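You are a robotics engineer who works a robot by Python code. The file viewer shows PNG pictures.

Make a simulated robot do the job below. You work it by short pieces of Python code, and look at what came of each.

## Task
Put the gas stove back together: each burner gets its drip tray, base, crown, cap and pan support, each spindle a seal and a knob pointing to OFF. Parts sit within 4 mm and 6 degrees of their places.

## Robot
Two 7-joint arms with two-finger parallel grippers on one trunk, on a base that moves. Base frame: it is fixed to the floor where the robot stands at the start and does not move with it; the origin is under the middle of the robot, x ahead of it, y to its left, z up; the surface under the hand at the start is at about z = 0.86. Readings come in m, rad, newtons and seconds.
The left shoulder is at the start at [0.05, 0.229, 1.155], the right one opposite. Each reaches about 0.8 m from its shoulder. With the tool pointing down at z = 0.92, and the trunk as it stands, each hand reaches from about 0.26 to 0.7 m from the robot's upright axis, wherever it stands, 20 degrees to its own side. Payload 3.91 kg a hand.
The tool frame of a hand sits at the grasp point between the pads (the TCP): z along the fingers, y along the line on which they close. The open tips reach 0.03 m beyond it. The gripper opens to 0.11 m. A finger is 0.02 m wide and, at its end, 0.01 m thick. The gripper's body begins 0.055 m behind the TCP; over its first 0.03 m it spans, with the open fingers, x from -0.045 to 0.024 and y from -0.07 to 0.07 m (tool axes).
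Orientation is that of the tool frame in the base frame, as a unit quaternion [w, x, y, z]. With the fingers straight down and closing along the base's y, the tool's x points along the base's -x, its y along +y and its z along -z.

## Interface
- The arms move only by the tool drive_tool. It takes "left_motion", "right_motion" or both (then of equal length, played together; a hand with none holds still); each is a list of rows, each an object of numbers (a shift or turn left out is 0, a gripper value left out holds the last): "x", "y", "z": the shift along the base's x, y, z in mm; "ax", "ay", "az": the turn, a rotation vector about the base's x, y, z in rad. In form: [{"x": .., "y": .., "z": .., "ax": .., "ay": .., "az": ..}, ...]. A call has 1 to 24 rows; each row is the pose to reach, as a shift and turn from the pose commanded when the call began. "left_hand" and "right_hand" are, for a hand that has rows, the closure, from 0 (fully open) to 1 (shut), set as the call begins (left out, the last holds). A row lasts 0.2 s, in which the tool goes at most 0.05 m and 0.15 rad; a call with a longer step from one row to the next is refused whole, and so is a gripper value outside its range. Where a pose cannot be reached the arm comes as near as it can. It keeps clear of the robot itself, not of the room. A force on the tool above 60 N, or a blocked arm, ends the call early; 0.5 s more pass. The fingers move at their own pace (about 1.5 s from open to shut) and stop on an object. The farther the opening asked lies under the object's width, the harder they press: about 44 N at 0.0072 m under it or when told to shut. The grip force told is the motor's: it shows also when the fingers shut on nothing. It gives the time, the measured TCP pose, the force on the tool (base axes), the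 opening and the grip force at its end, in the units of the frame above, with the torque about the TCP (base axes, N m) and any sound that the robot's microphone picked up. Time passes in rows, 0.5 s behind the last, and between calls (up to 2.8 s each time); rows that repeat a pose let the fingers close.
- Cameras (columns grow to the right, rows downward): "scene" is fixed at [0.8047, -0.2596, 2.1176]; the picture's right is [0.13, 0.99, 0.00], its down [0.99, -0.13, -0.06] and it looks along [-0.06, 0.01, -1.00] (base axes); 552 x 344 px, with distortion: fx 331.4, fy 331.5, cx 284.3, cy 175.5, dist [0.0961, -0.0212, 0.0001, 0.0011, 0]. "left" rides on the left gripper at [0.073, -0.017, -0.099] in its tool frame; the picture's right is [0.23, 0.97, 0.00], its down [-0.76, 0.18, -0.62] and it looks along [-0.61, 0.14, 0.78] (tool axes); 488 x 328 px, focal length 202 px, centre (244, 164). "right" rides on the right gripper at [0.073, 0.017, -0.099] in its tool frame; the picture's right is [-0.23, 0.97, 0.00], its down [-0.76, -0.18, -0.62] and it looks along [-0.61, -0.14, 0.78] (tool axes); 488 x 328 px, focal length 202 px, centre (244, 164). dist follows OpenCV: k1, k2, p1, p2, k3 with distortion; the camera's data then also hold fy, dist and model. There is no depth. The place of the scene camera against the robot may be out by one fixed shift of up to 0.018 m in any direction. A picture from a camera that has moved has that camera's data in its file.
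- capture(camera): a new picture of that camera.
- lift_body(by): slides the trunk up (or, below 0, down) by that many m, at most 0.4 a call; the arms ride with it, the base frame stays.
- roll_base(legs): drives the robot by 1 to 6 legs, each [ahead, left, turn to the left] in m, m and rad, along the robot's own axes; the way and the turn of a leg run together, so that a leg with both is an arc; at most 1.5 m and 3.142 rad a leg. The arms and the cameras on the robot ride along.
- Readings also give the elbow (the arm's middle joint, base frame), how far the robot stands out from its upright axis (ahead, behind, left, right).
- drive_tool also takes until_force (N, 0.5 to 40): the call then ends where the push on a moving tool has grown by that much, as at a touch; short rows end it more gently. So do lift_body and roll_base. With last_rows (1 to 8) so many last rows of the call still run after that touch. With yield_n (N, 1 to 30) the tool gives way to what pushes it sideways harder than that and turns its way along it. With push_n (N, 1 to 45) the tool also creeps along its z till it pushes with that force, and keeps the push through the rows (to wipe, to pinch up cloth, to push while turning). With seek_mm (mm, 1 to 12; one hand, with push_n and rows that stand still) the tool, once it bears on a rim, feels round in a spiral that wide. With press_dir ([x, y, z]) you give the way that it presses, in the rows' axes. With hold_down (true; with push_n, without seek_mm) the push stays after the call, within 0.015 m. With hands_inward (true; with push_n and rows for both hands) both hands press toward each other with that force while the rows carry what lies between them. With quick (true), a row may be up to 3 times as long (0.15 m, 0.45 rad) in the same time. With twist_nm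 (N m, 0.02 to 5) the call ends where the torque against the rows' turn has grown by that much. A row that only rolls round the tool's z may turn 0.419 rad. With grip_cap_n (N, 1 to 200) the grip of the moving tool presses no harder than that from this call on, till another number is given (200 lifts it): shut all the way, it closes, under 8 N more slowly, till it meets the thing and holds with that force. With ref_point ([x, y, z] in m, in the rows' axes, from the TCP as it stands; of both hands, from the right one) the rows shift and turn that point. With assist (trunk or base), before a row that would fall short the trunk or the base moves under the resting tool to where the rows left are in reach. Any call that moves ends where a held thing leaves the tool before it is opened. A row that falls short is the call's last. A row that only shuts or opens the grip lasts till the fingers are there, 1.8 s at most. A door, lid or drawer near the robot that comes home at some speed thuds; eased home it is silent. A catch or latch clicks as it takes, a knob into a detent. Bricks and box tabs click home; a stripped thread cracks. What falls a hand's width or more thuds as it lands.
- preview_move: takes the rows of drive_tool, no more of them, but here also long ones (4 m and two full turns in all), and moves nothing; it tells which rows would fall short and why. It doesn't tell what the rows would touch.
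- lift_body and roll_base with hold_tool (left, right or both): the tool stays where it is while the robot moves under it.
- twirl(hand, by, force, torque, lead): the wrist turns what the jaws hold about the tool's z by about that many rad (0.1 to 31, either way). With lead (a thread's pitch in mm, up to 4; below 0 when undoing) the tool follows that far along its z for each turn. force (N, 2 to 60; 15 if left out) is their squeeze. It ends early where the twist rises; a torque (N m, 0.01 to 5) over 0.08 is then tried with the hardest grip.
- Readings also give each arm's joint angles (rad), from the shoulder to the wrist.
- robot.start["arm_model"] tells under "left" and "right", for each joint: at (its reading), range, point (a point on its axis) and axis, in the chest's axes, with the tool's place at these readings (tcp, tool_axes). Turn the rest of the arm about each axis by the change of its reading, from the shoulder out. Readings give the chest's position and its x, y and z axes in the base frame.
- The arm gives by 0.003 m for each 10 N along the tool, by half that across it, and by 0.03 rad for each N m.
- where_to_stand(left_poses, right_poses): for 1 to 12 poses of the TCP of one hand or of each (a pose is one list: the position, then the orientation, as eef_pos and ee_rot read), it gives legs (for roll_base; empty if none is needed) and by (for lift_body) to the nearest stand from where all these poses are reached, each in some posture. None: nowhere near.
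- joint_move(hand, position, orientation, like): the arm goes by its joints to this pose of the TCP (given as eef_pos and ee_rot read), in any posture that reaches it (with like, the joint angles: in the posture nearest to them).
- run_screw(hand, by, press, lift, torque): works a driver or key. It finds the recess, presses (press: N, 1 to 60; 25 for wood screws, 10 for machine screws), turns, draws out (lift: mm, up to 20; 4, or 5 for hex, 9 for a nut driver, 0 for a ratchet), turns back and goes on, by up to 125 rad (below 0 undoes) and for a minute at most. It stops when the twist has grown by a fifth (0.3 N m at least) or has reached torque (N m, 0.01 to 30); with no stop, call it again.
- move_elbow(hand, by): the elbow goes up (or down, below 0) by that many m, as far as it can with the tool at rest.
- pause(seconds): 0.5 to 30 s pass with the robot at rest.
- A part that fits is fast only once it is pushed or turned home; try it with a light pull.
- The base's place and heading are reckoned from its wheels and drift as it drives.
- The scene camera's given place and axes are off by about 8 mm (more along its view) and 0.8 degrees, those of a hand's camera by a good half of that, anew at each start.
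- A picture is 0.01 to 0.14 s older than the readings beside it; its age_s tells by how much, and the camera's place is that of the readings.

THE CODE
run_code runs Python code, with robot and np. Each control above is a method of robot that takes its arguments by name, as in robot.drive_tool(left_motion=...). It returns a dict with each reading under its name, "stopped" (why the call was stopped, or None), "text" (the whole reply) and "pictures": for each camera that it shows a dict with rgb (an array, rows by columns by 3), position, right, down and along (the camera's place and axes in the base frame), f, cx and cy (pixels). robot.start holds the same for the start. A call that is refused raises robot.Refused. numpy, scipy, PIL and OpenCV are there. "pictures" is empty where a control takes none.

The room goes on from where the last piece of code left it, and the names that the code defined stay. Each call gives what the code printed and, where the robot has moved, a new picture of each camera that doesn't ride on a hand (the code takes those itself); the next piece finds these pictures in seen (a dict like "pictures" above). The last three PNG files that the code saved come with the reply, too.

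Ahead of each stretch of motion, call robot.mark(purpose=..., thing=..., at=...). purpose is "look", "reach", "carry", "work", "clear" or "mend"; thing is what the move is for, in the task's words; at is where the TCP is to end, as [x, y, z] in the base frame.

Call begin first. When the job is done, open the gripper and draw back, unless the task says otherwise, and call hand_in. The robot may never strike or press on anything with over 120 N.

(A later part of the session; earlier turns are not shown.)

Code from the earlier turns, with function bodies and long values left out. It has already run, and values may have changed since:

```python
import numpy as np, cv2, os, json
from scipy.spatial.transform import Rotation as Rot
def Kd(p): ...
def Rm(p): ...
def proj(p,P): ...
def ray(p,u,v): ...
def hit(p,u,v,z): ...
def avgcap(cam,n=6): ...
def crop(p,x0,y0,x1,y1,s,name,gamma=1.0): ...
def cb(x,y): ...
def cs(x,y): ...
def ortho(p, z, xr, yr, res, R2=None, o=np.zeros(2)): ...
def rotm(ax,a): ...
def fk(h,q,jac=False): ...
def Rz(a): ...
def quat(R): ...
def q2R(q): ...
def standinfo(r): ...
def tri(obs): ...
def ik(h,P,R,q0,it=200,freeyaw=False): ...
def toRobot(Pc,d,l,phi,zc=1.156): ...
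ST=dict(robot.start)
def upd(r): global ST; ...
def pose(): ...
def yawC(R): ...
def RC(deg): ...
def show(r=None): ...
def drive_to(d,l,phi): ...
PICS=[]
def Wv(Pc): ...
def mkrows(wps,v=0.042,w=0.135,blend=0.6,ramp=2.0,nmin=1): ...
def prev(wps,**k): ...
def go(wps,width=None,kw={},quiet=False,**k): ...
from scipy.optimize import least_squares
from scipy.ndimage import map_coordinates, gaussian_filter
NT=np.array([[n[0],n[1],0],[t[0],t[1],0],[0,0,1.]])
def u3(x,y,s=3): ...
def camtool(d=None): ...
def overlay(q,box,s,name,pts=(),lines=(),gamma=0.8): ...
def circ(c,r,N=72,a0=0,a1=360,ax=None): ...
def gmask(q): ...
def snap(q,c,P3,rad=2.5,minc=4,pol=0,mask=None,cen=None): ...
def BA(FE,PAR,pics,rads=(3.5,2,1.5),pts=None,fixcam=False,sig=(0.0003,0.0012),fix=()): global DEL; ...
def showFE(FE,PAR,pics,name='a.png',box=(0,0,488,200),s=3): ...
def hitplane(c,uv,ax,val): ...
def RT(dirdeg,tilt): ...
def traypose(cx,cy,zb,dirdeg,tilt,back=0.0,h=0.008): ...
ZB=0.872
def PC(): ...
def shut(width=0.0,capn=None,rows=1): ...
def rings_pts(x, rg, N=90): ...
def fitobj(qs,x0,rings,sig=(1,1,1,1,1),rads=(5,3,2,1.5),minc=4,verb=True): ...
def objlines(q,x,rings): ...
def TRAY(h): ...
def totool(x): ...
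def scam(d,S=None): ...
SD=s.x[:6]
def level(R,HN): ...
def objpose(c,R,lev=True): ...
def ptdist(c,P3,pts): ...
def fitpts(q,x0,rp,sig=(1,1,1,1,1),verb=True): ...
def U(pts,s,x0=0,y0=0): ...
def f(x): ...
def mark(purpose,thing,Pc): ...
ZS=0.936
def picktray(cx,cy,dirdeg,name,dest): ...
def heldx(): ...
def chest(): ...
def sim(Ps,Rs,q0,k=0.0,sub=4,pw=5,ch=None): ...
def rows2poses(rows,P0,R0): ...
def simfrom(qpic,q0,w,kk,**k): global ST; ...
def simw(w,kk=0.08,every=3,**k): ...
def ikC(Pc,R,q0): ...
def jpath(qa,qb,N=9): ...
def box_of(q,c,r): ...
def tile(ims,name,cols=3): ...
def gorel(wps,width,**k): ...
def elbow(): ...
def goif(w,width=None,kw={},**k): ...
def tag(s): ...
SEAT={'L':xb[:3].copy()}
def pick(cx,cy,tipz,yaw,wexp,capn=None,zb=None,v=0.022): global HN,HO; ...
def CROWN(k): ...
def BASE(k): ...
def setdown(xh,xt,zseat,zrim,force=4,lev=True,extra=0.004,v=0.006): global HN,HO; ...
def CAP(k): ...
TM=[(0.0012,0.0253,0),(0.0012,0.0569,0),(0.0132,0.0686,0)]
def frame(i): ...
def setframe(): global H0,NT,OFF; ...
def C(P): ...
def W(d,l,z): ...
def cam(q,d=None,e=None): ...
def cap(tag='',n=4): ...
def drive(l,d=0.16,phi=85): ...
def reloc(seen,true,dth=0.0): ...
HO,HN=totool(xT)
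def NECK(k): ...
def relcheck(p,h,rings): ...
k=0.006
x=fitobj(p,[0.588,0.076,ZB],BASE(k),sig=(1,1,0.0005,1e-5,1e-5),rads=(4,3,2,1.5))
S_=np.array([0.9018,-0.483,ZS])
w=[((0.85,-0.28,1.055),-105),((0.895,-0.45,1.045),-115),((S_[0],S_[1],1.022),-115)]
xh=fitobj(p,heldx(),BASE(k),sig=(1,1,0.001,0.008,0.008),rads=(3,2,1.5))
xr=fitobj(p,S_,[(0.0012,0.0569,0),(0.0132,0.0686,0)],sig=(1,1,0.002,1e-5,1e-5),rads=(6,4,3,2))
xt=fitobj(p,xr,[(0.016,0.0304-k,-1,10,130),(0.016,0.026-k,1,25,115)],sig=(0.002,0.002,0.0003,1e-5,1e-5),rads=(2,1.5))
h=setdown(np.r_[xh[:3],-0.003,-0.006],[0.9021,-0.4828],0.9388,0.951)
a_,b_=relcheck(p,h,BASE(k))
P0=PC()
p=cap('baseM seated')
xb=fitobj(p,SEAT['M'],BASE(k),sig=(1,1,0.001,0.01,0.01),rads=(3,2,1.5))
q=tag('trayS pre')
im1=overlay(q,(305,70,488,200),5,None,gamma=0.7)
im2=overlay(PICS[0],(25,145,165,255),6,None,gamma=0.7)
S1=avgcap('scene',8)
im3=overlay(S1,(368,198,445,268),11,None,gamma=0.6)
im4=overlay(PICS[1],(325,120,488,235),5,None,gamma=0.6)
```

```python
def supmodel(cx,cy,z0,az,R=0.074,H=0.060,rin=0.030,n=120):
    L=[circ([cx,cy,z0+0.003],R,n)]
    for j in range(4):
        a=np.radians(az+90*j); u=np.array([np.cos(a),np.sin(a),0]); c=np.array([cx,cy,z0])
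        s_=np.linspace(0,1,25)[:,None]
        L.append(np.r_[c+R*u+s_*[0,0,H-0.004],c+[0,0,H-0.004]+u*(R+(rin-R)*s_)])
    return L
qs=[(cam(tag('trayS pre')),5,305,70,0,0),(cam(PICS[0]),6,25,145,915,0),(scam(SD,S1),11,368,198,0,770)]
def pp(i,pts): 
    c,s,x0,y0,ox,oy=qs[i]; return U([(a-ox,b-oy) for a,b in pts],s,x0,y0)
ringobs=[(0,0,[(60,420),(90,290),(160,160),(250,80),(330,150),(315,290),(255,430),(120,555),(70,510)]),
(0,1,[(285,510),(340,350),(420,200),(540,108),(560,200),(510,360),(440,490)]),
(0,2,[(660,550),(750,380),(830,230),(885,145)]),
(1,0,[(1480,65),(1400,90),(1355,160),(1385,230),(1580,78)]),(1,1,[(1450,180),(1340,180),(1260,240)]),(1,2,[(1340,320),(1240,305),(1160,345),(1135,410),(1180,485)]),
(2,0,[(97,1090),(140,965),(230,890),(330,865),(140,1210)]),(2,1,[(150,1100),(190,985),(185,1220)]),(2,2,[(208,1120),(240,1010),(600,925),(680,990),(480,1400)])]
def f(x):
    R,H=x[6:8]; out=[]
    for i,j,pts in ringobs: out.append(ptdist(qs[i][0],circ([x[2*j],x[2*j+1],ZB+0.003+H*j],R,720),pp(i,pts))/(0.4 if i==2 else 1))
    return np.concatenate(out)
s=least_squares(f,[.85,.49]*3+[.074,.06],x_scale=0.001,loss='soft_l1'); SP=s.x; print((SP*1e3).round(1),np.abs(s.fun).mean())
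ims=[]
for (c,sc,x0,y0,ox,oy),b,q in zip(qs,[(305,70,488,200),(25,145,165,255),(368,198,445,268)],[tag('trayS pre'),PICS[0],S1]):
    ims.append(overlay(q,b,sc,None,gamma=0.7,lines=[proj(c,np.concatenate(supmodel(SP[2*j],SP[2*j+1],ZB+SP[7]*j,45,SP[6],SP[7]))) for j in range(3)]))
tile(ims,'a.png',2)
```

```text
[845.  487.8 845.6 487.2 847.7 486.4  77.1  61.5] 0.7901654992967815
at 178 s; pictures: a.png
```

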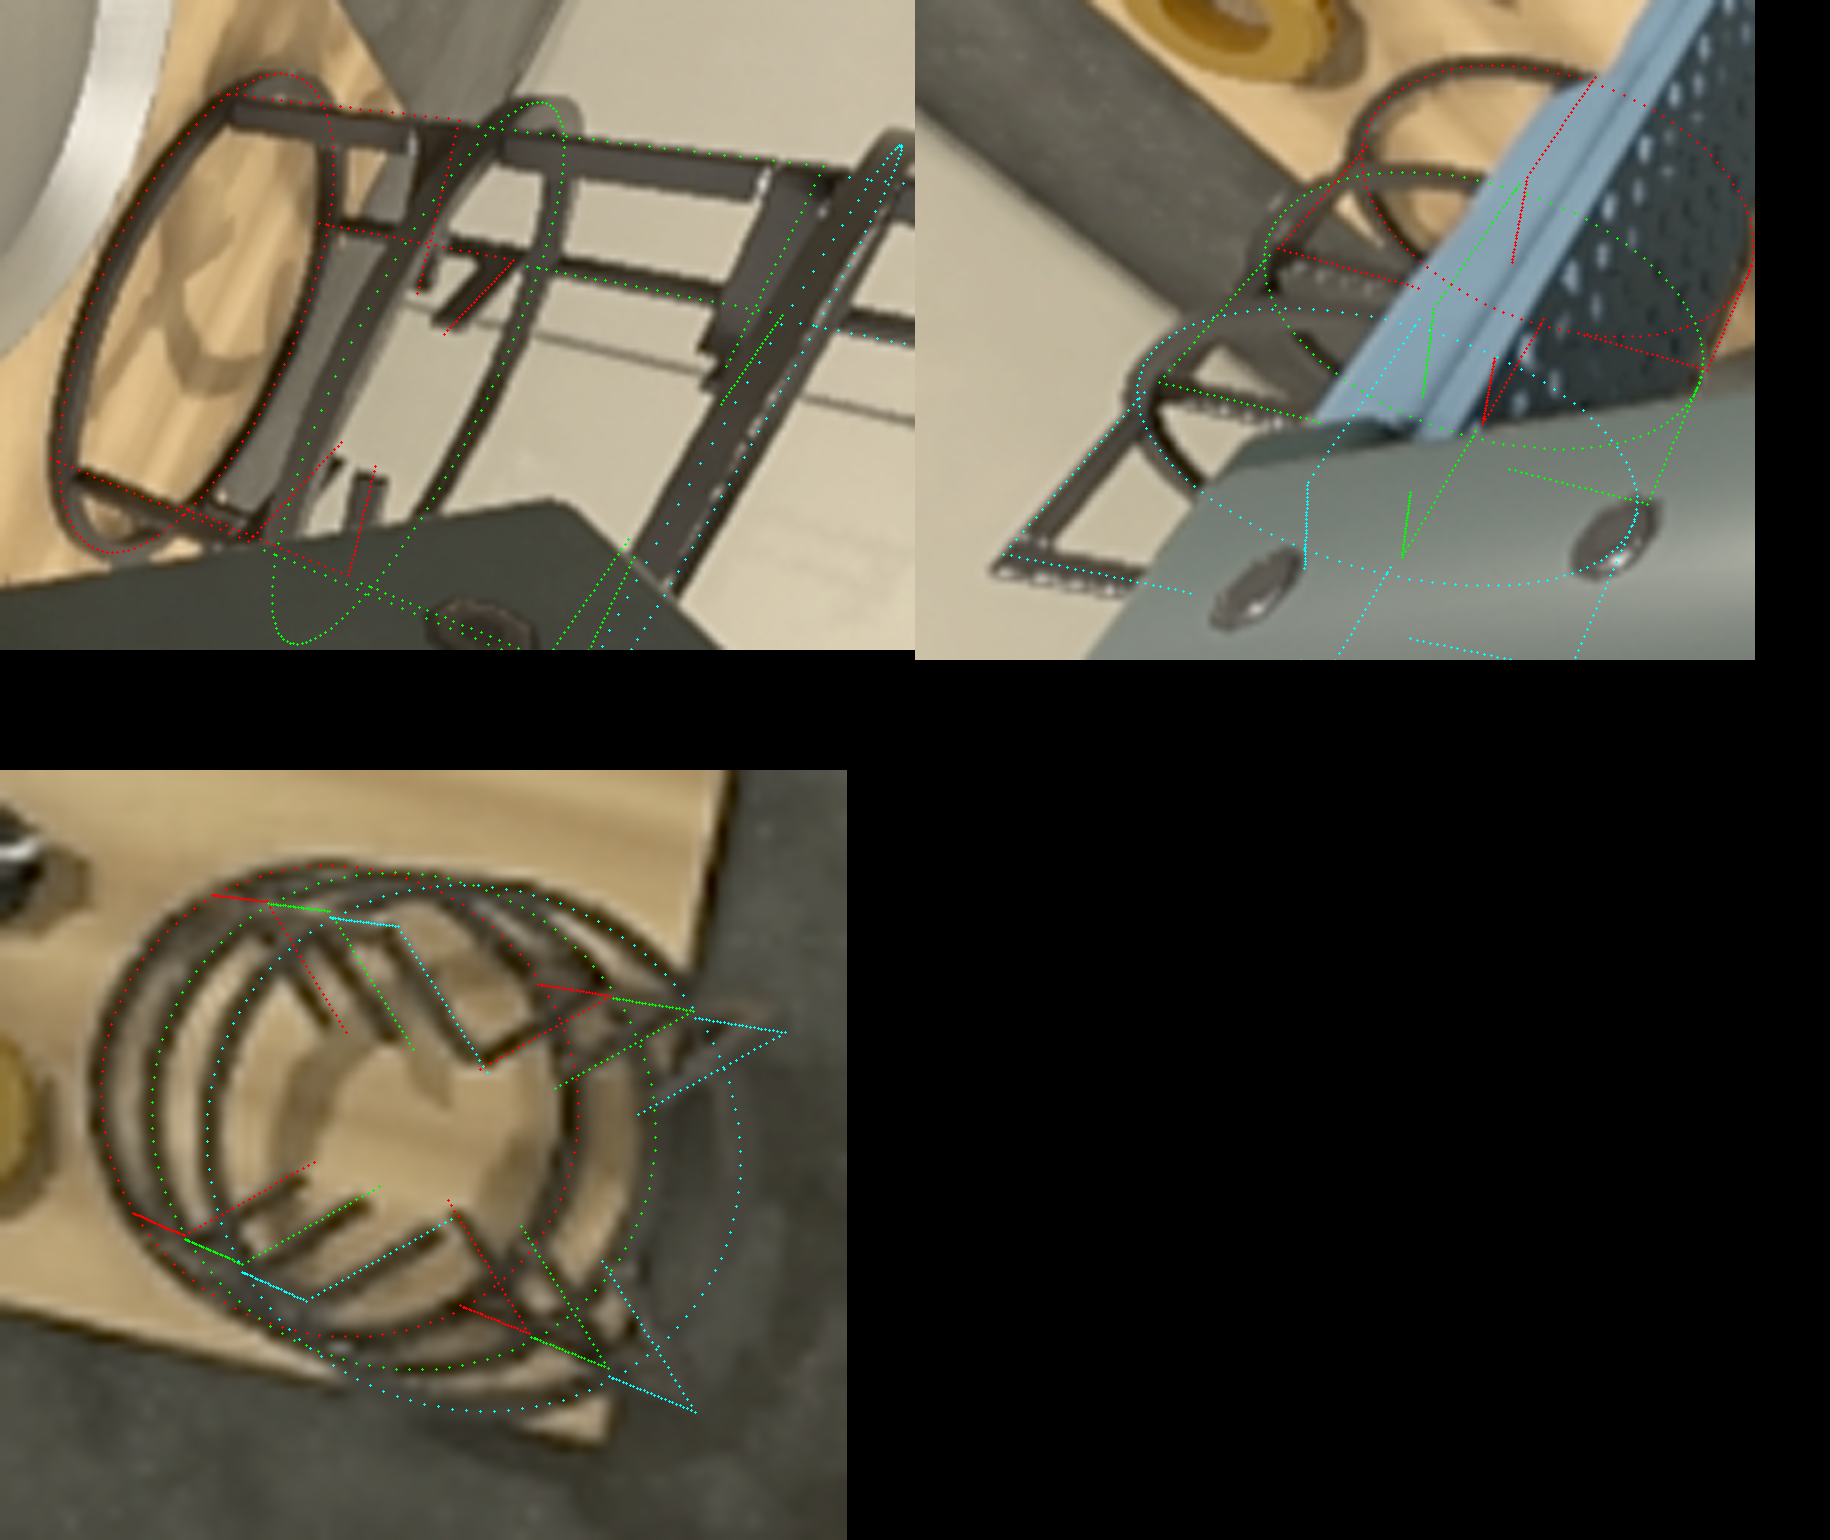

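```python
reloc(np.array([0.9016,-0.4832]),np.array([0.9018,-0.4828]))
SC0=np.array([0.847,0.4868]); RG=0.045
g=SC0+RG*np.array([np.cos(np.radians(224)),np.sin(np.radians(224))])
mark('reach','pan support',(g[0],g[1],1.074))
drive(0.04,d=0.165)
w=[((0.85,0.1,1.11),-50),((0.81,0.38,1.125),30),((g[0],g[1],1.115),44)]
o=simw(w+[((g[0],g[1],1.07),44)],v=0.046,w=0.145); prev(w+[((g[0],g[1],1.07),44)],v=0.046,w=0.145)
```

```text
frame 0.0 [0.5 2.1 0. ]
base [0.1672 0.0351] 85.49 None
t 180.3 stop None C [ 0.9011 -0.1475  1.0652] yaw -111.7 tilt [ 0.11 -0.28] F [-0.7, -0.9, 0.4] T [0.03, 0.04, 0.0] w 0.072 0.2 q [1.288, 2.416, -1.382, 1.018, -1.398, 1.679, -1.073]
Traceback (most recent call last):
  File "code92", line 8, in <module>
    o=simw(w+[((g[0],g[1],1.07),44)],v=0.046,w=0.145); prev(w+[((g[0],g[1],1.07),44)],v=0.046,w=0.145)
TypeError: simw() got multiple values for argument 'w'
at 180 s; pictures: scene
```

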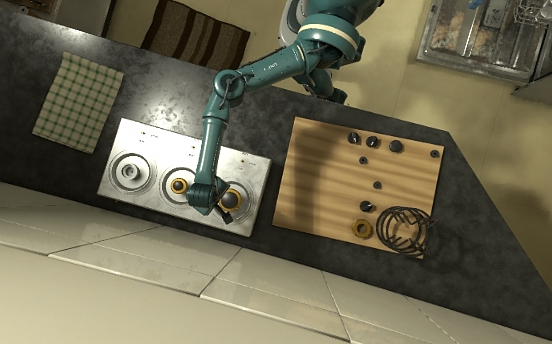

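```python
w=[((0.85,0.1,1.10),-50),((0.81,0.38,1.12),25),((g[0],g[1],1.115),44)]
o=simw(w+[((g[0],g[1],1.07),44)],v=0.046); prev(w+[((g[0],g[1],1.07),44)],v=0.046); print(len(mkrows(w,v=0.046)))
```

```text
[[ 1.28  2.42 -1.38  1.05 -1.39  1.68 -1.08  0.6  -0.16  1.22  0.  ]
 [ 1.24  2.42 -1.3   1.3  -1.35  1.68 -1.17  0.6  -0.16  1.23  0.  ]
 [ 1.18  2.33 -1.18  1.46 -1.32  1.7  -1.3   0.62 -0.14  1.24  0.  ]
 [ 1.09  2.18 -1.02  1.51 -1.31  1.73 -1.47  0.65 -0.1   1.24  0.  ]
 [ 0.96  1.97 -0.8   1.47 -1.36  1.79 -1.69  0.68 -0.04  1.23  0.  ]
 [ 0.51  1.68 -0.15  1.34 -1.55  1.95 -1.96  0.71  0.04  1.19  0.  ]
 [-0.4   2.    0.34  1.09 -1.17  1.67 -2.39  0.68  0.11  1.27  0.  ]
 [-0.86  2.19  0.51  0.76 -0.98  1.56 -2.82  0.66  0.2   1.26  0.  ]
 [-0.88  2.18  0.51  0.78 -0.98  1.54 -2.82  0.66  0.2   1.26  0.  ]]
rows 23 min elbow z 1.192 max err 0.001 max dq 0.5
23 rows: every row is in reach
23
at 180 s; pictures: scene
```

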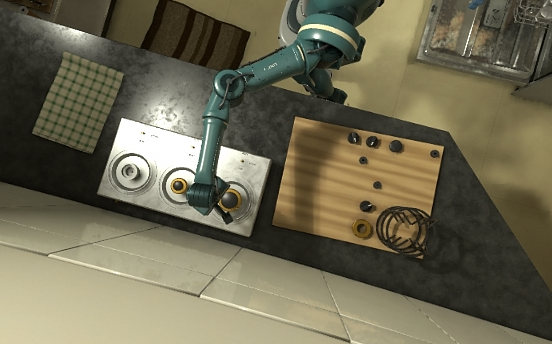

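```python
go(w,width=0.024,v=0.046); print(elbow())
p=cap('sup1 pre')
def showsup(p,x,name='a.png',box=(60,0,440,220),s=4,extra=[]):
    return overlay(p,box,s,name,gamma=0.7,lines=[proj(cam(p),np.concatenate(supmodel(*x[:4],0.076,0.061,0.033)))]+extra)
showsup(p,[SC0[0],SC0[1],ZB+0.122,44]);
```

```text
t 185.3 stop None C [0.8143 0.4568 1.1147] yaw 44.4 tilt [0.06 0.28] F [0.1, 0.2, -0.6] T [-0.01, -0.02, 0.0] w 0.0242 0.2 q [-0.84, 2.248, 0.461, 0.67, -0.923, 1.627, -2.88]
[0.648 0.207 1.276]
at 185 s; pictures: scene, a.png
```

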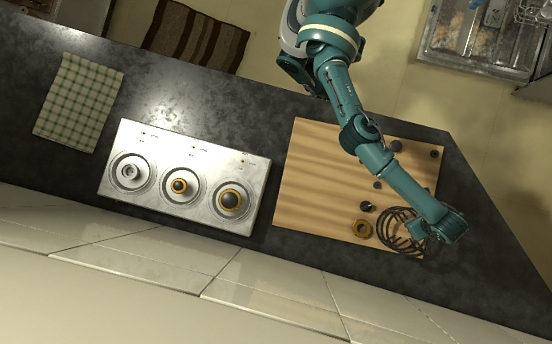

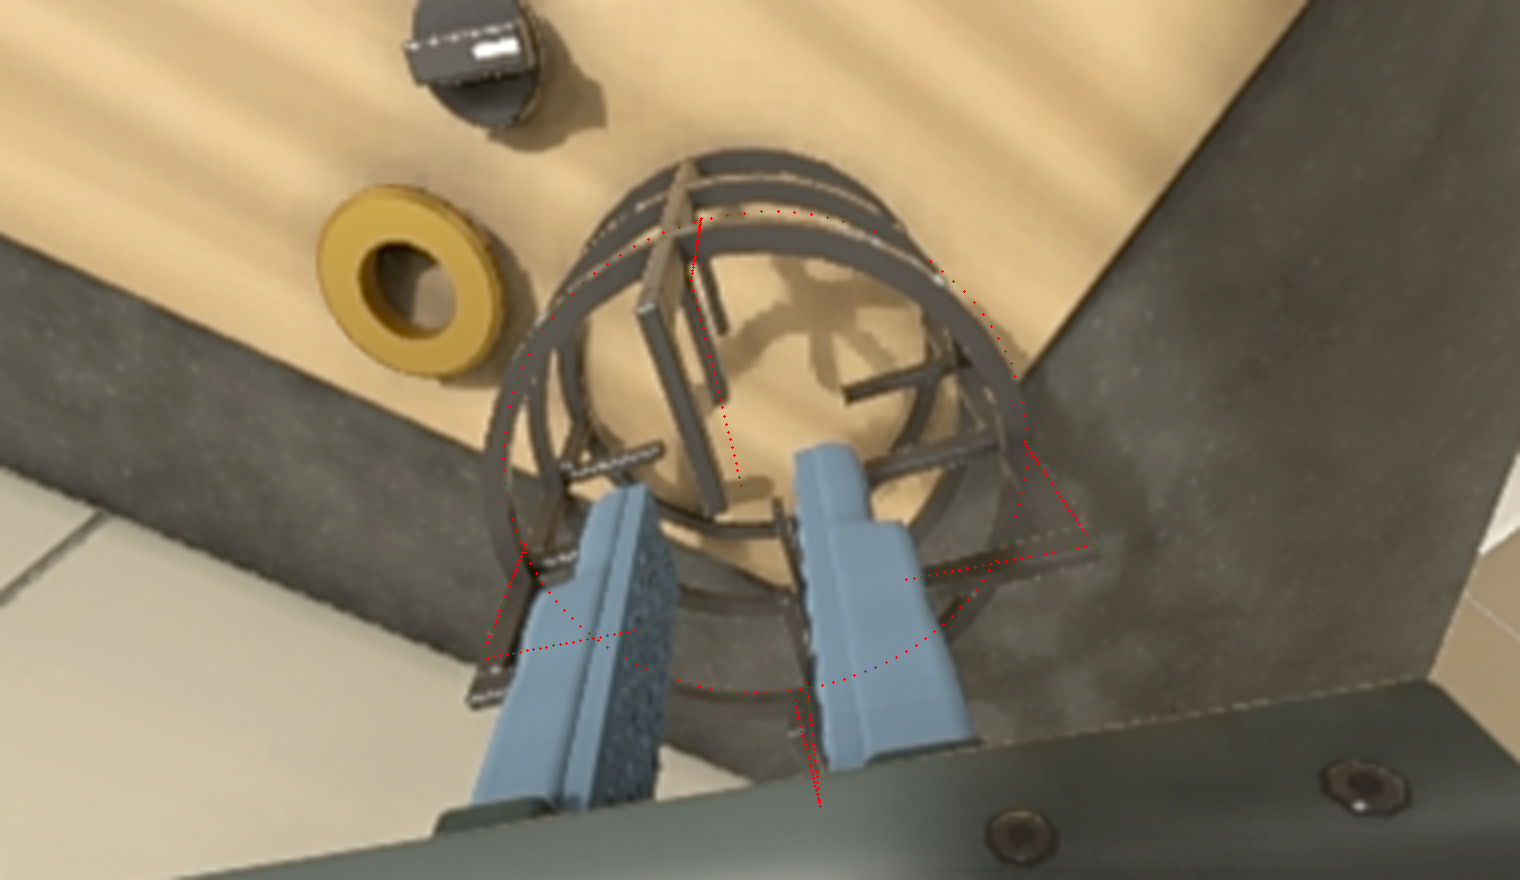

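```python
overlay(p,(170,30,350,190),9,'a.png',gamma=0.7);
```

```text
at 185 s; pictures: a.png
```

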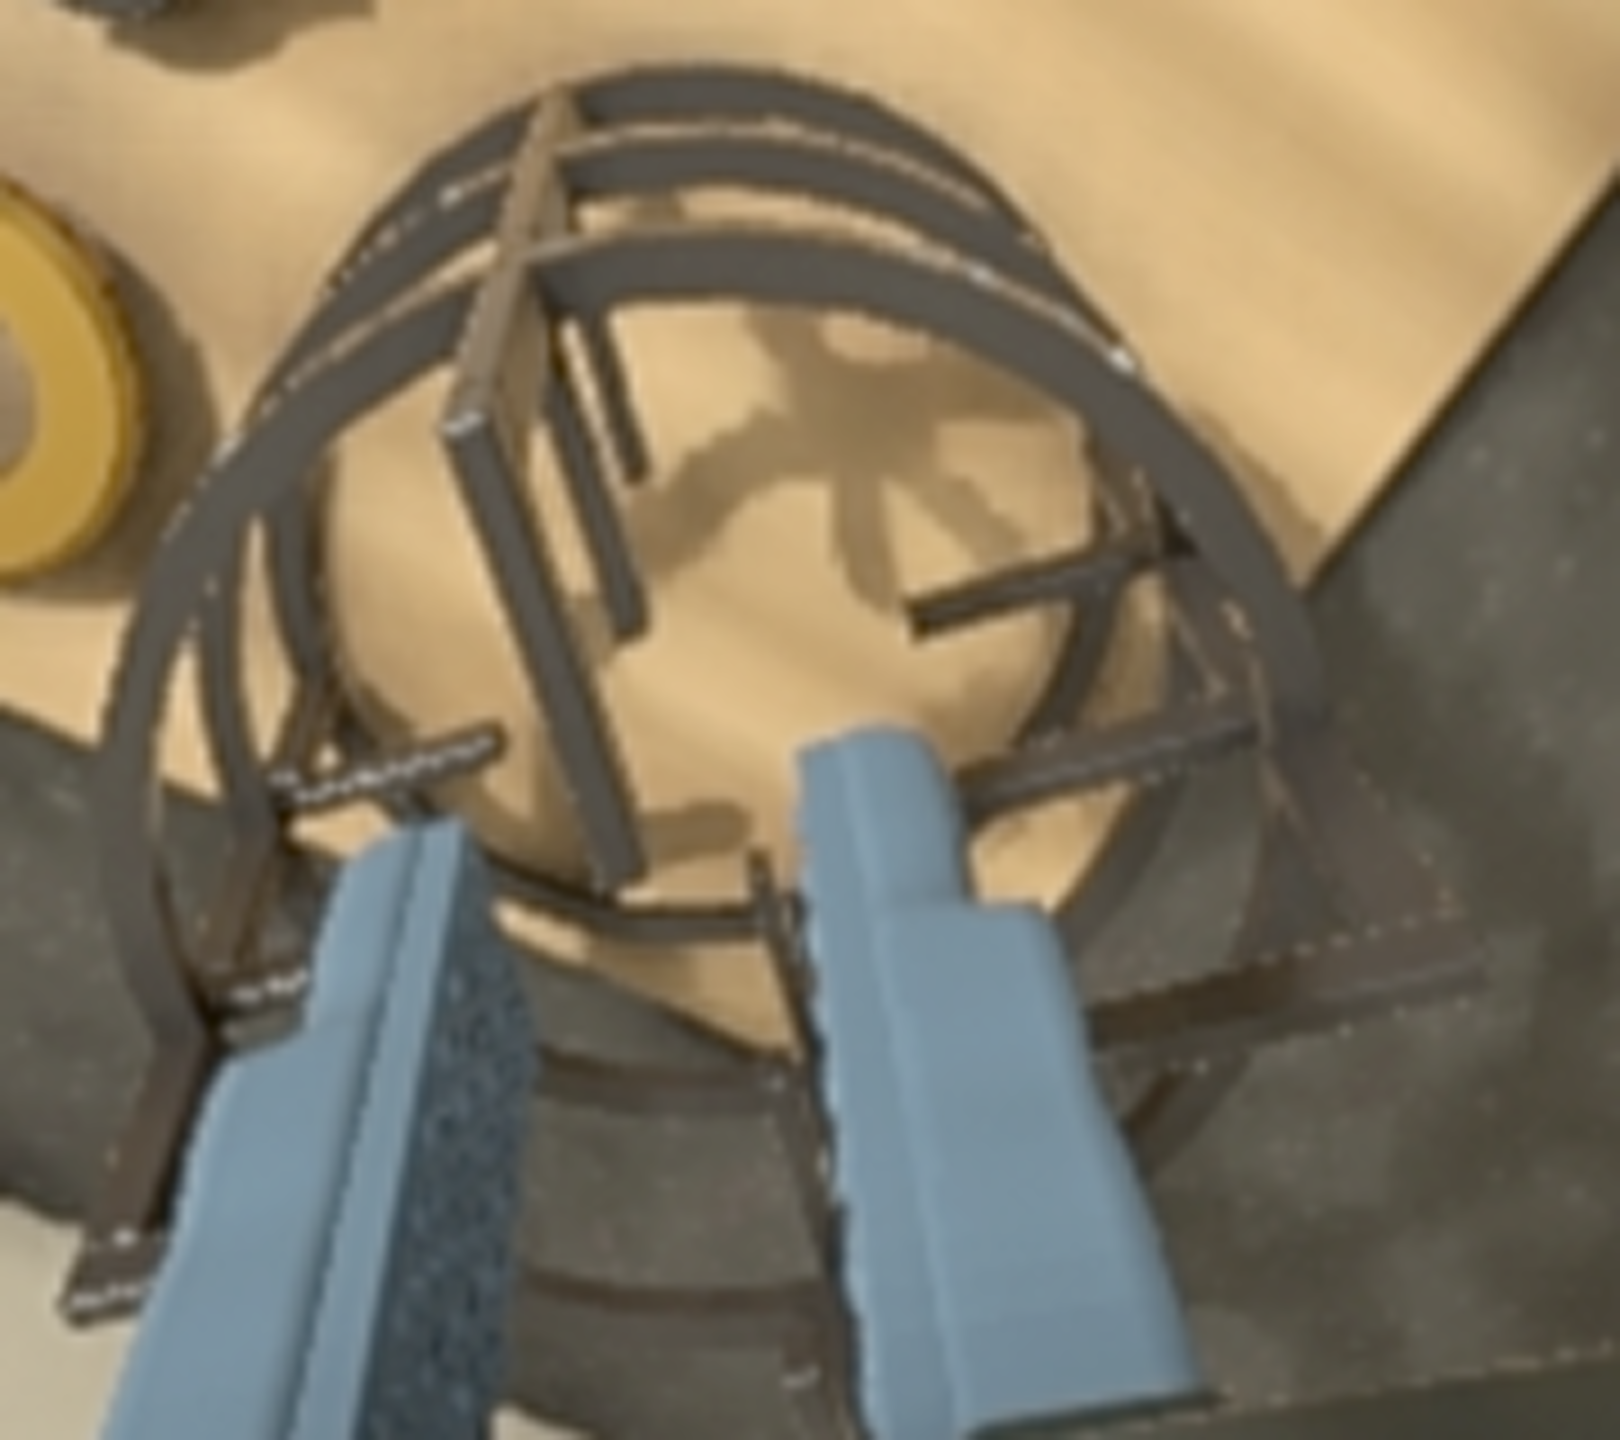

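```python
c=cam(p); V=lambda pts:U(pts,9,170,30)
def prong(cx,cy,z,az,r): a=np.radians(az); return np.array([cx+r*np.cos(a),cy+r*np.sin(a),z])
ro=V([(680,235),(850,245),(1000,295),(1130,380),(1260,530),(1320,690),(400,322),(290,400),(170,550),(115,700),(105,850),(125,960)])
ri=V([(650,303),(800,303),(950,345),(1070,410),(1200,550),(1255,690),(430,375),(320,450),(205,600),(160,760),(152,860),(170,950),(560,1300),(700,1313),(800,1305)])
ro2=V([(660,140),(800,143),(930,190),(450,215),(350,300)]); ri2=V([(600,200),(760,187),(850,207),(243,560),(243,720),(560,1075),(700,1098)])
ro1=V([(620,76),(720,66),(830,90),(940,150),(480,128),(270,560),(290,670),(600,930),(700,940)]); ri1=V([(320,520),(1070,620),(1020,735),(560,908),(700,922)])
def f(x):
    X=x[:6].reshape(3,2); az=x[6:9]; H,Ro,Ri,hr,rin,rout,dz=x[9:16]; z=lambda j:ZB+dz+H*j
    o=[ptdist(c,circ([*X[2],z(2)+hr],Ro,720),ro)/.5,ptdist(c,circ([*X[2],z(2)+hr],Ri,720),ri)/.5,
       ptdist(c,circ([*X[1],z(1)+hr],Ro,720),ro2)/.5,ptdist(c,circ([*X[1],z(1)+hr],Ri,720),ri2)/.7,
       ptdist(c,circ([*X[0],z(0)+hr],Ro,720),ro1)/.7,ptdist(c,circ([*X[0],z(0)+hr],Ri,720),ri1)/1.0]
    for j,da,r,uv in [(2,180,rout,(466,428)),(2,180,rin,(624,882)),(2,270,rout,(70,1312)),(2,90,rout,(1482,972)),(1,180,rin,(628,632)),(0,180,rin,(637,478)),(0,270,rin,(502,742)),(0,90,rin,(915,625))]:
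        o.append((proj(c,prong(*X[j],z(j+1),az[j]+da,r))-V([uv])[0])/.6)
    for i,j,pts in ringobs: o.append(ptdist(qs[i][0],circ([*(X[j]+x[16:18]),ZB+hr/2+H*j],(Ro+Ri)/2,720),pp(i,pts))/(0.8 if i==2 else 1.5))
    o.append([dz/0.001,(hr-0.006)/0.001,(az[1]-az[2])/3])
    return np.concatenate(o)
s=least_squares(f,[.845,.485]*3+[42]*3+[.0615,.079,.073,.006,.033,.079,0,0,0],x_scale=[.001]*6+[1]*3+[.001]*9,loss='soft_l1'); SU=s.x
print((SU[:6]*1e3).round(1),SU[6:9].round(1),(SU[9:]*1e3).round(1),np.abs(s.fun).mean())
H_,Ro_,Ri_,hr_,rin_,rout_=SU[9:15]
def SUP(): return [(hr_,Ro_,0),(hr_,Ri_,0)]
def suplines(q,x,az):
    c=cam(q); Rr=Rot.from_rotvec([x[3],x[4],0]).as_matrix(); s_=np.linspace(0,1,20)[:,None]
    pr=np.concatenate([prong(0,0,H_,az+90*j,rin_)*s_+prong(0,0,H_,az+90*j,rout_)*(1-s_) for j in range(4)])
    return objlines(q,x,SUP())+[proj(c,pr@Rr.T+x[:3])]
overlay(p,(170,30,350,190),7,'a.png',gamma=0.7,lines=sum([suplines(p,np.r_[SU[2*j:2*j+2],ZB+SU[15]+H_*j,0,0],SU[6+j]) for j in (2,1)],[]));
```

```text
[852.3 487.4 852.8 487.9 853.  487.8] [48.3 49.  48. ] [61.3 79.2 73.2  6.3 35.  79.1 -0.8 -6.8 -1.2] 0.5982955561820359
at 185 s; pictures: a.png
```

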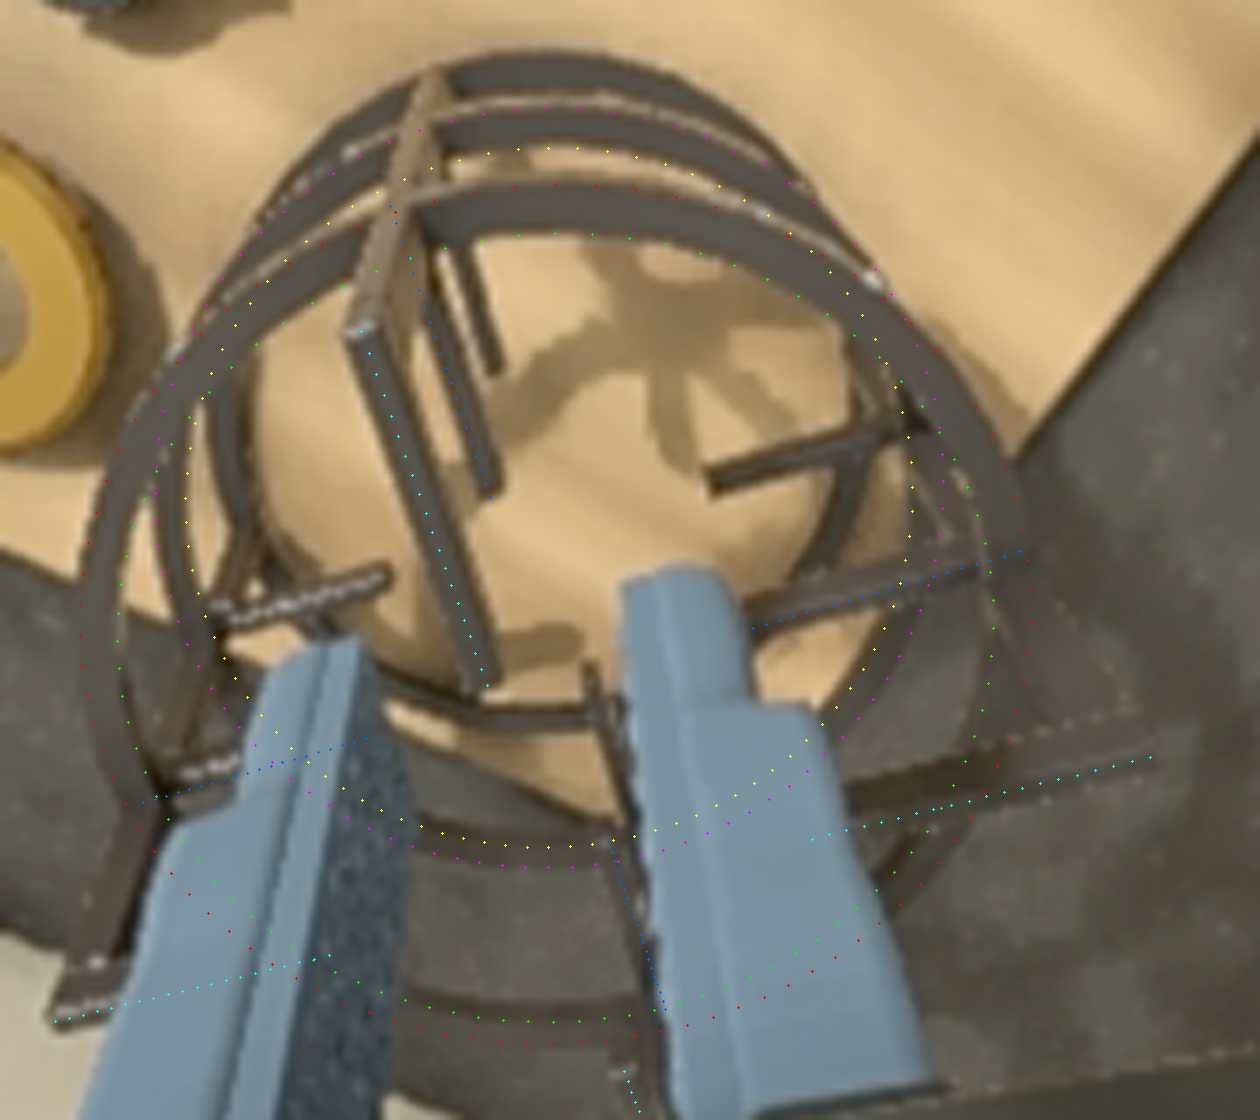

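```python
xcm=fitobj(p,[0.889,0.359,ZB],CROWN(0.006),sig=(1,1,0.0005,1e-5,1e-5),rads=(5,3,2,1.5))
RG=0.047
def picksup(cx,cy,z0,az,name='pan support'):
    global HO,HN,HAZ
    g=prong(cx,cy,z0+H_-0.011+0.03,az+180,RG)
    w=[((g[0],g[1],min(PC()[2],g[2]+0.022)),az),(g,az)]
    o=simw(w,every=0,v=0.015); print(o[-1].round(2)); r=prev(w,v=0.015); assert 'every row' in r['text']
    go(w,v=0.015)
    shut(0.0)
    P,R=pose(); Rc=NT@R; HO=np.array([-RG,0,PC()[2]-z0]); HN=Rc.T@np.array([0,0,1.])
    assert ST['right_gripper_force']>35 and 0.001<ST['right_gripper_width']<0.007
picksup(SU[4],SU[5],ZB+SU[15]+2*H_,48.0)
mark('carry','pan support',(0.87,-0.27,1.016))
P0=PC()
go([(P0+[-0.002,-0.003,0.022],48)],v=0.012)
p=cap('sup1 lifted')
xh=fitobj(p,heldx(),SUP(),sig=(0.003,0.003,0.002,0.05,0.05),rads=(3,2,1.5)); print(heldx().round(4))
overlay(p,(130,0,390,200),6,'a.png',gamma=0.7,lines=suplines(p,xh,yawC(pose()[1])));
```

```text
fit [889.4 358.6 872.1] tilt [-0. -0.] sd [0.2 0.2 0.5] [0. 0.] n 167 med 0.14
rows 5 min elbow z 1.261 max err 0.0 max dq 0.03
[-0.88  2.19  0.47  0.74 -0.95  1.54 -2.93  0.66  0.2   1.26  0.  ]
5 rows: every row is in reach
t 186.7 stop None C [0.8219 0.452  1.0747] yaw 47.7 tilt [0.09 0.03] F [-1.2, -1.6, 0.2] T [0.0, 0.0, 0.0] w 0.0242 0.1 q [-0.871, 2.197, 0.45, 0.738, -0.934, 1.539, -2.927]
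t 187.4 stop None C [0.8218 0.4521 1.0748] yaw 47.8 tilt [0.09 0.03] F [-0.6, 0.4, 0.2] T [0.04, 0.0, 0.08] w 0.0044 44.1 q [-0.871, 2.197, 0.45, 0.738, -0.934, 1.539, -2.927]
t 188.5 stop None C [0.8213 0.4494 1.0981] yaw 47.8 tilt [-0.09 -0.11] F [0.4, -0.1, -3.1] T [-0.08, 0.13, 0.07] w 0.0043 44.1 q [-0.838, 2.213, 0.447, 0.71, -0.934, 1.592, -2.937]
fit [ 852.2  483.3 1018. ] tilt [-0.9  1.1] sd [0.2 0.2 0.5] [0.5 0.7] n 83 med 0.4
[ 0.8527  0.4839  1.0169 -0.0023  0.0033]
at 189 s; pictures: scene, a.png
```

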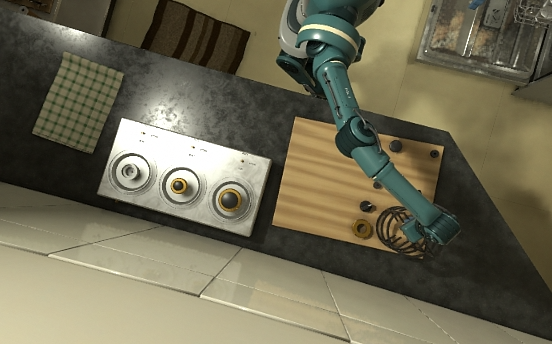

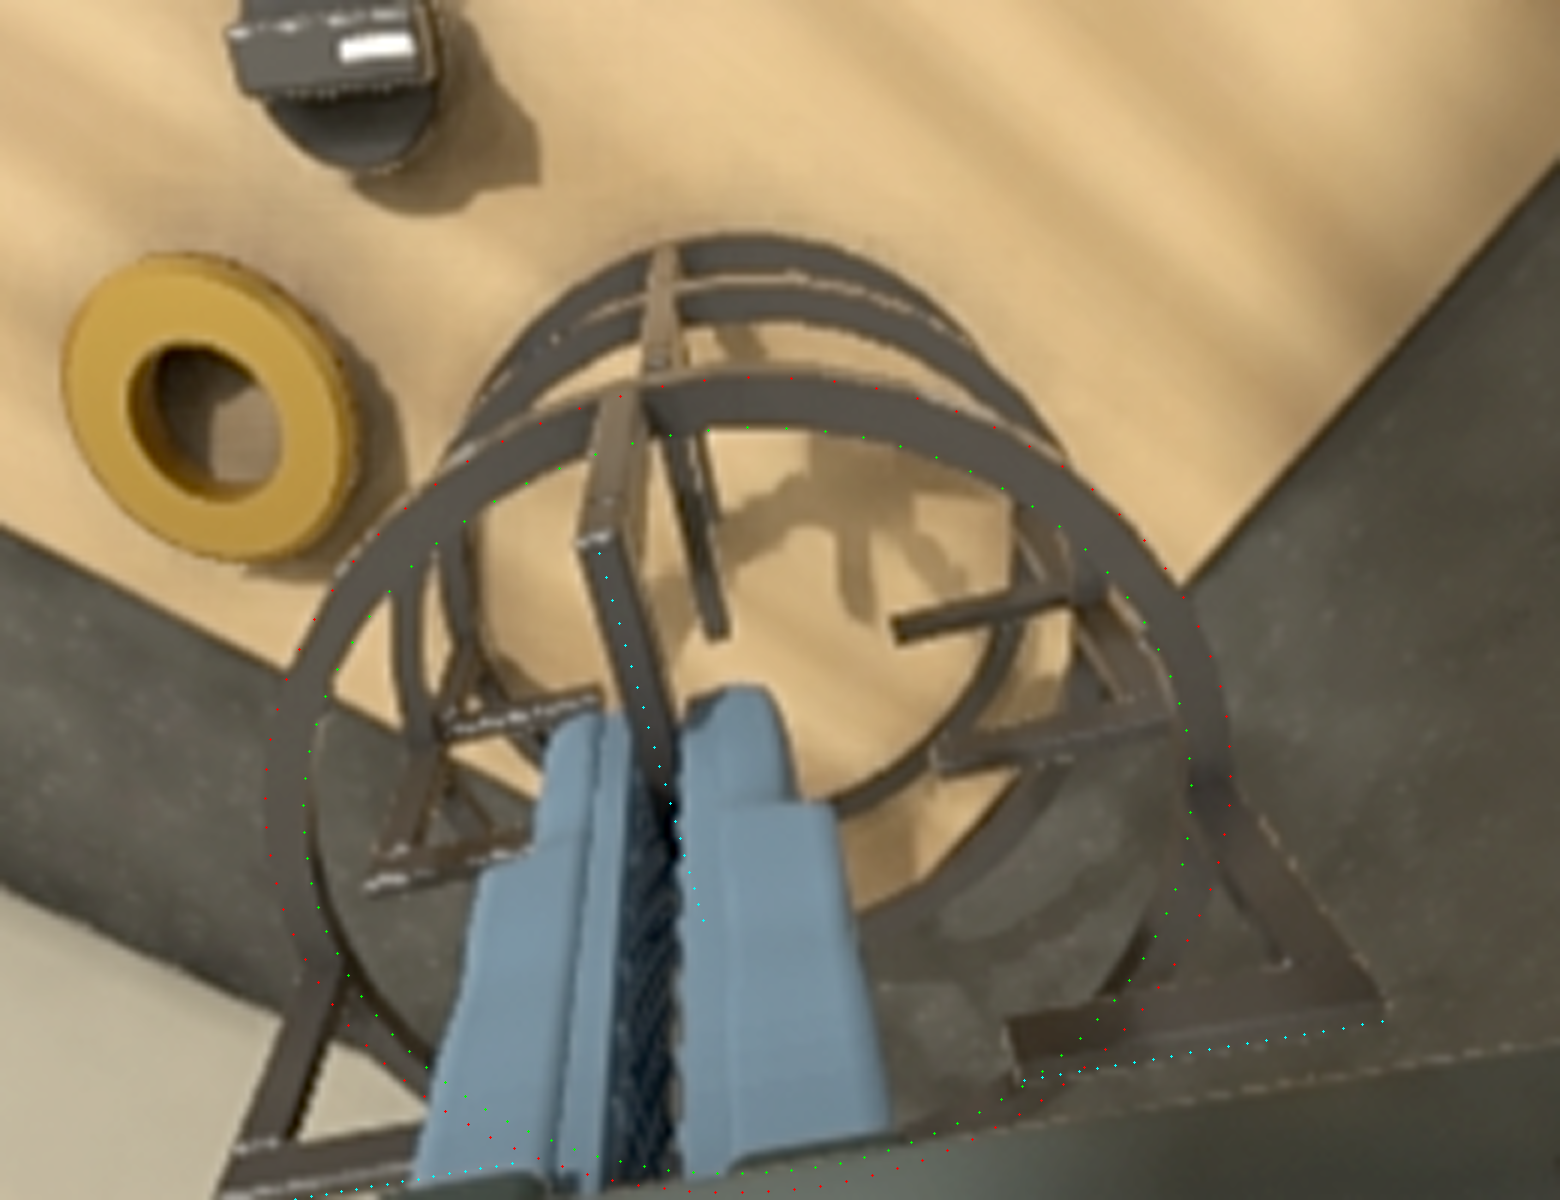

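```python
HO,HN=totool(np.r_[xh[:3],-0.008,0.01])
w=[objpose((0.86,0.30,1.02),RC(20)),objpose((0.895,-0.08,1.012),RC(-35)),objpose((0.908,-0.28,1.005),RC(-46)),objpose((0.909,-0.303,0.965),RC(-46))]
o=simw(w+[objpose((0.909,-0.303,0.934),RC(-46))],v=0.044); r=prev(w+[objpose((0.909,-0.303,0.934),RC(-46))],v=0.044)
if 'every row' in r['text'] and o[:,9].min()>1.05:
    go(w,v=0.044); print(elbow())
    p=cap('sup1 hover')
    xh=fitobj(p,heldx(),SUP(),sig=(0.003,0.003,0.001,0.02,0.02),rads=(3,2,1.5)); print(heldx().round(4))
    xt=fitobj(p,[0.909,-0.303,0.9597],[(0.0175,0.0369-0.012,0)],sig=(1,1,0.001,1e-5,1e-5),rads=(7,5,3,2,1.5))
    xr=fitobj(p,np.r_[xt[:2],ZS],[(0.0012,0.0569,0),(0.0132,0.0686,0)],sig=(0.003,0.003,0.002,1e-5,1e-5),rads=(4,3,2))
    overlay(p,(130,0,390,200),6,'a.png',gamma=0.9,lines=suplines(p,xh,yawC(pose()[1]))+objlines(p,xt,CROWN(0.012)[1:])+objlines(p,xr,TM[1:]))
```

```text
[[-0.77  2.18  0.42  0.78 -0.97  1.59 -2.88  0.66  0.19  1.27  0.  ]
 [ 0.12  1.82 -0.01  1.32 -1.36  1.74 -2.37  0.7   0.05  1.23  0.  ]
 [ 0.8   2.13 -0.85  1.55 -1.2   1.6  -2.18  0.66 -0.06  1.27  0.  ]
 [ 0.96  2.39 -1.16  1.57 -1.14  1.54 -2.12  0.61 -0.12  1.28  0.  ]
 [ 1.09  2.54 -1.34  1.42 -1.19  1.58 -2.12  0.57 -0.16  1.27  0.  ]
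 [ 1.34  2.53 -1.31  1.08 -1.46  1.76 -2.33  0.57 -0.19  1.22  0.  ]
 [ 1.44  2.47 -1.46  0.75 -1.53  1.66 -2.57  0.59 -0.18  1.19  0.  ]
 [ 1.46  2.47 -1.49  0.75 -1.53  1.64 -2.57  0.59 -0.18  1.18  0.  ]]
rows 20 min elbow z 1.181 max err 0.002 max dq 0.46
20 rows: every row is in reach
t 193.5 stop None C [ 0.8743 -0.2682  1.0401] yaw -46.2 tilt [ 0.18 -0.26] F [0.6, 0.5, -3.8] T [0.14, 0.08, -0.03] w 0.0043 44.2 q [1.354, 2.473, -1.515, 0.733, -1.403, 1.639, -2.576]
[ 0.588 -0.176  1.207]
fit [ 907.4 -302.5  961.9] tilt [0.4 0.6] sd [0.2 0.2 0.5] [0.7 0.5] n 80 med 0.41
[ 0.9065 -0.3021  0.9605  0.0015  0.0008]
fit [ 906.1 -298.2  959.7] tilt [-0. -0.] sd [1.1 1.2 1. ] [0. 0.] n 12 med 0.22
fit [ 906.6 -304.1  934.9] tilt [-0. -0.] sd [0.2 0.2 0.6] [0. 0.] n 107 med 0.26
at 193 s; pictures: scene, a.png
```

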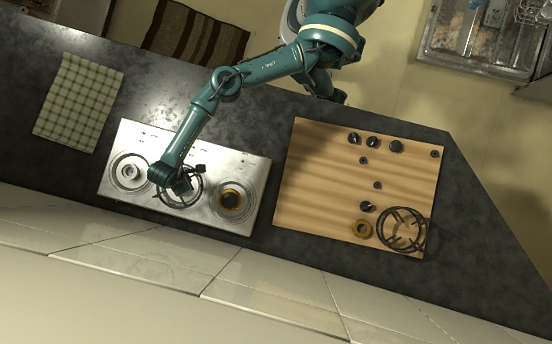

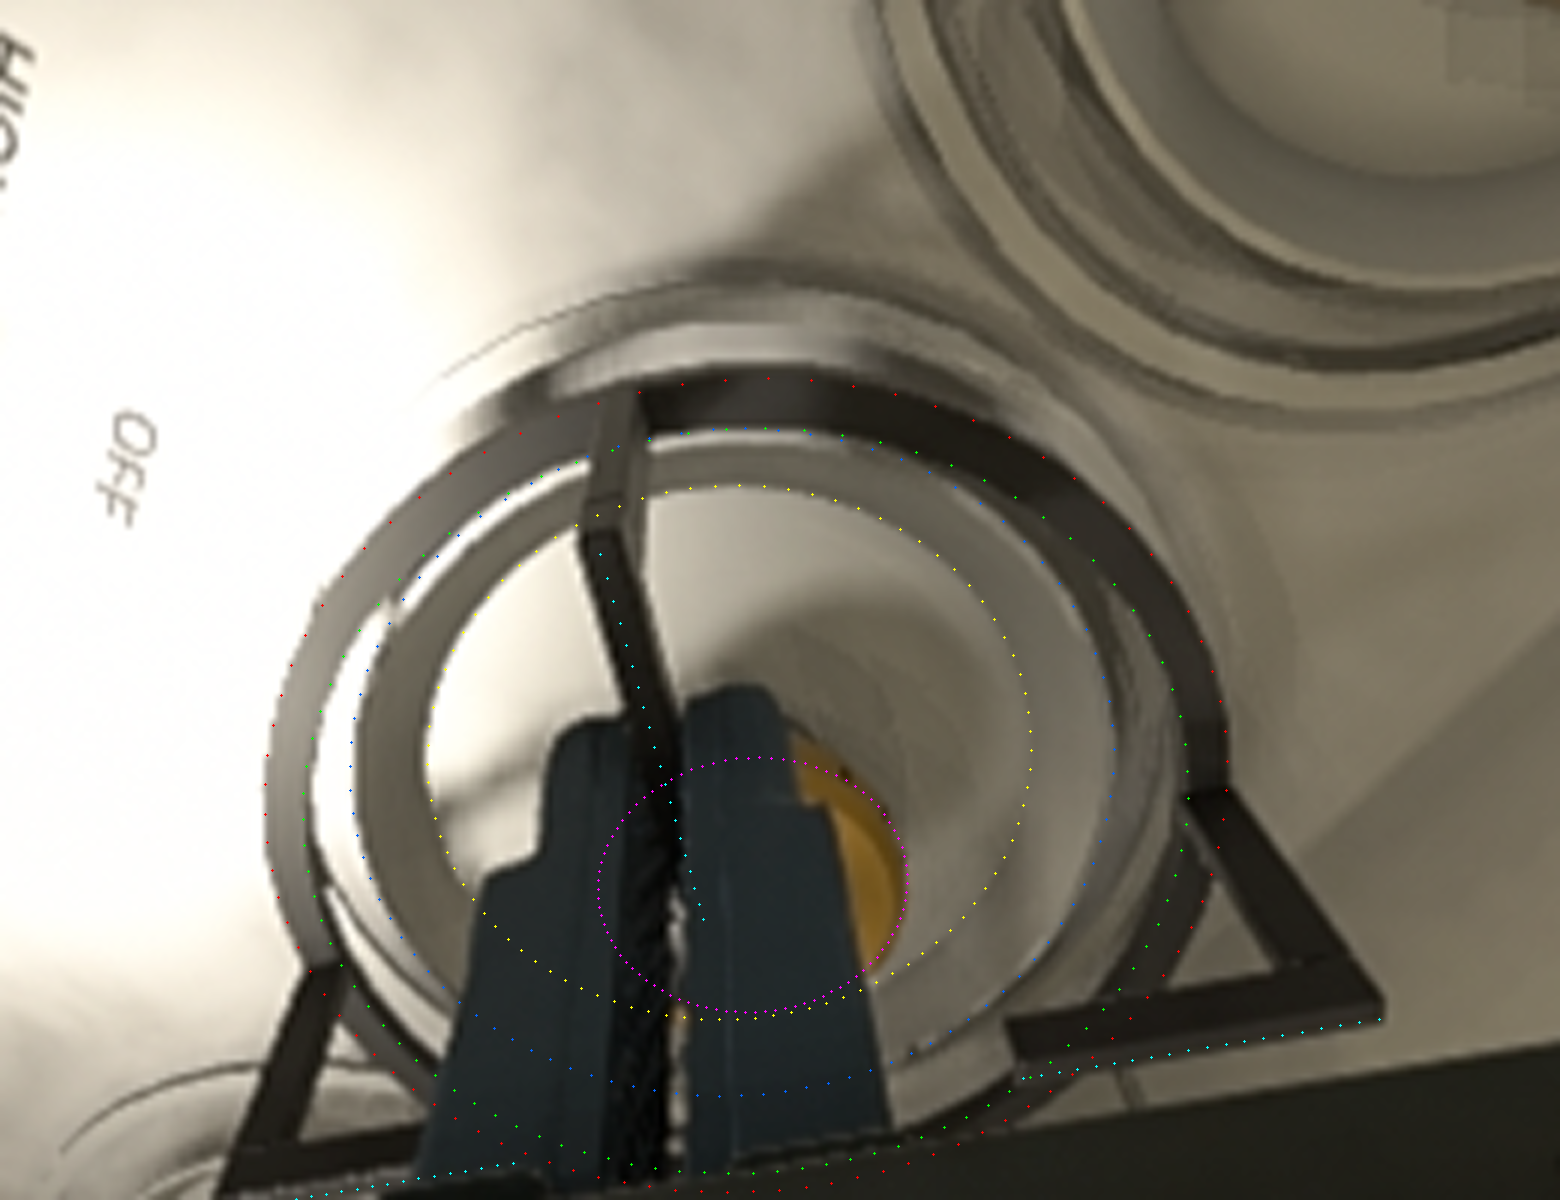

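```python
def radial(q,c0,z,a0,a1,r0=0.072,r1=0.092):
    rs=np.arange(r0,r1,0.00025); c=cam(q); g=q['rgb'].astype(float).mean(2)
    prof=[np.mean(map_coordinates(g,proj(c,circ([c0[0],c0[1],z],r,30,a0,a1))[:,::-1].T,order=1)) for r in rs]
    return rs,np.array(prof)
q=tag('baseL down')
b=fitobj(q,[.907,-.122,ZS],[(0.0012,0.0569,0),(0.0132,0.0686,0)],sig=(1,1,0.003,1e-5,1e-5),rads=(4,3,2))
ims=[overlay(q,(110,30,160,130),9,None,gamma=1.0,lines=[proj(cam(q),circ([b[0],b[1],b[2]+z],r,200)) for z,r in [(0.003,0.080),(0.003,0.085),(0,0.080)]]),
     overlay(q,(330,30,380,130),9,None,gamma=1.0,lines=[proj(cam(q),circ([b[0],b[1],b[2]+z],r,200)) for z,r in [(0.003,0.080),(0.003,0.085),(0,0.080)]])]
tile(ims,'a.png',2)
overlay(p,(190,0,390,130),8,'b.png',gamma=1.0,lines=[proj(cam(p),circ([cx,cy,xr[2]+0.003],r,200)) for cx,cy in [(0.907,-0.3035),(0.9115,-0.1225)] for r in (0.080,0.085)]);
```

```text
fit [ 907.5 -122.5  935.2] tilt [-0.  0.] sd [0.1 0.1 0.3] [0. 0.] n 96 med 0.23
at 193 s; pictures: a.png, b.png
```

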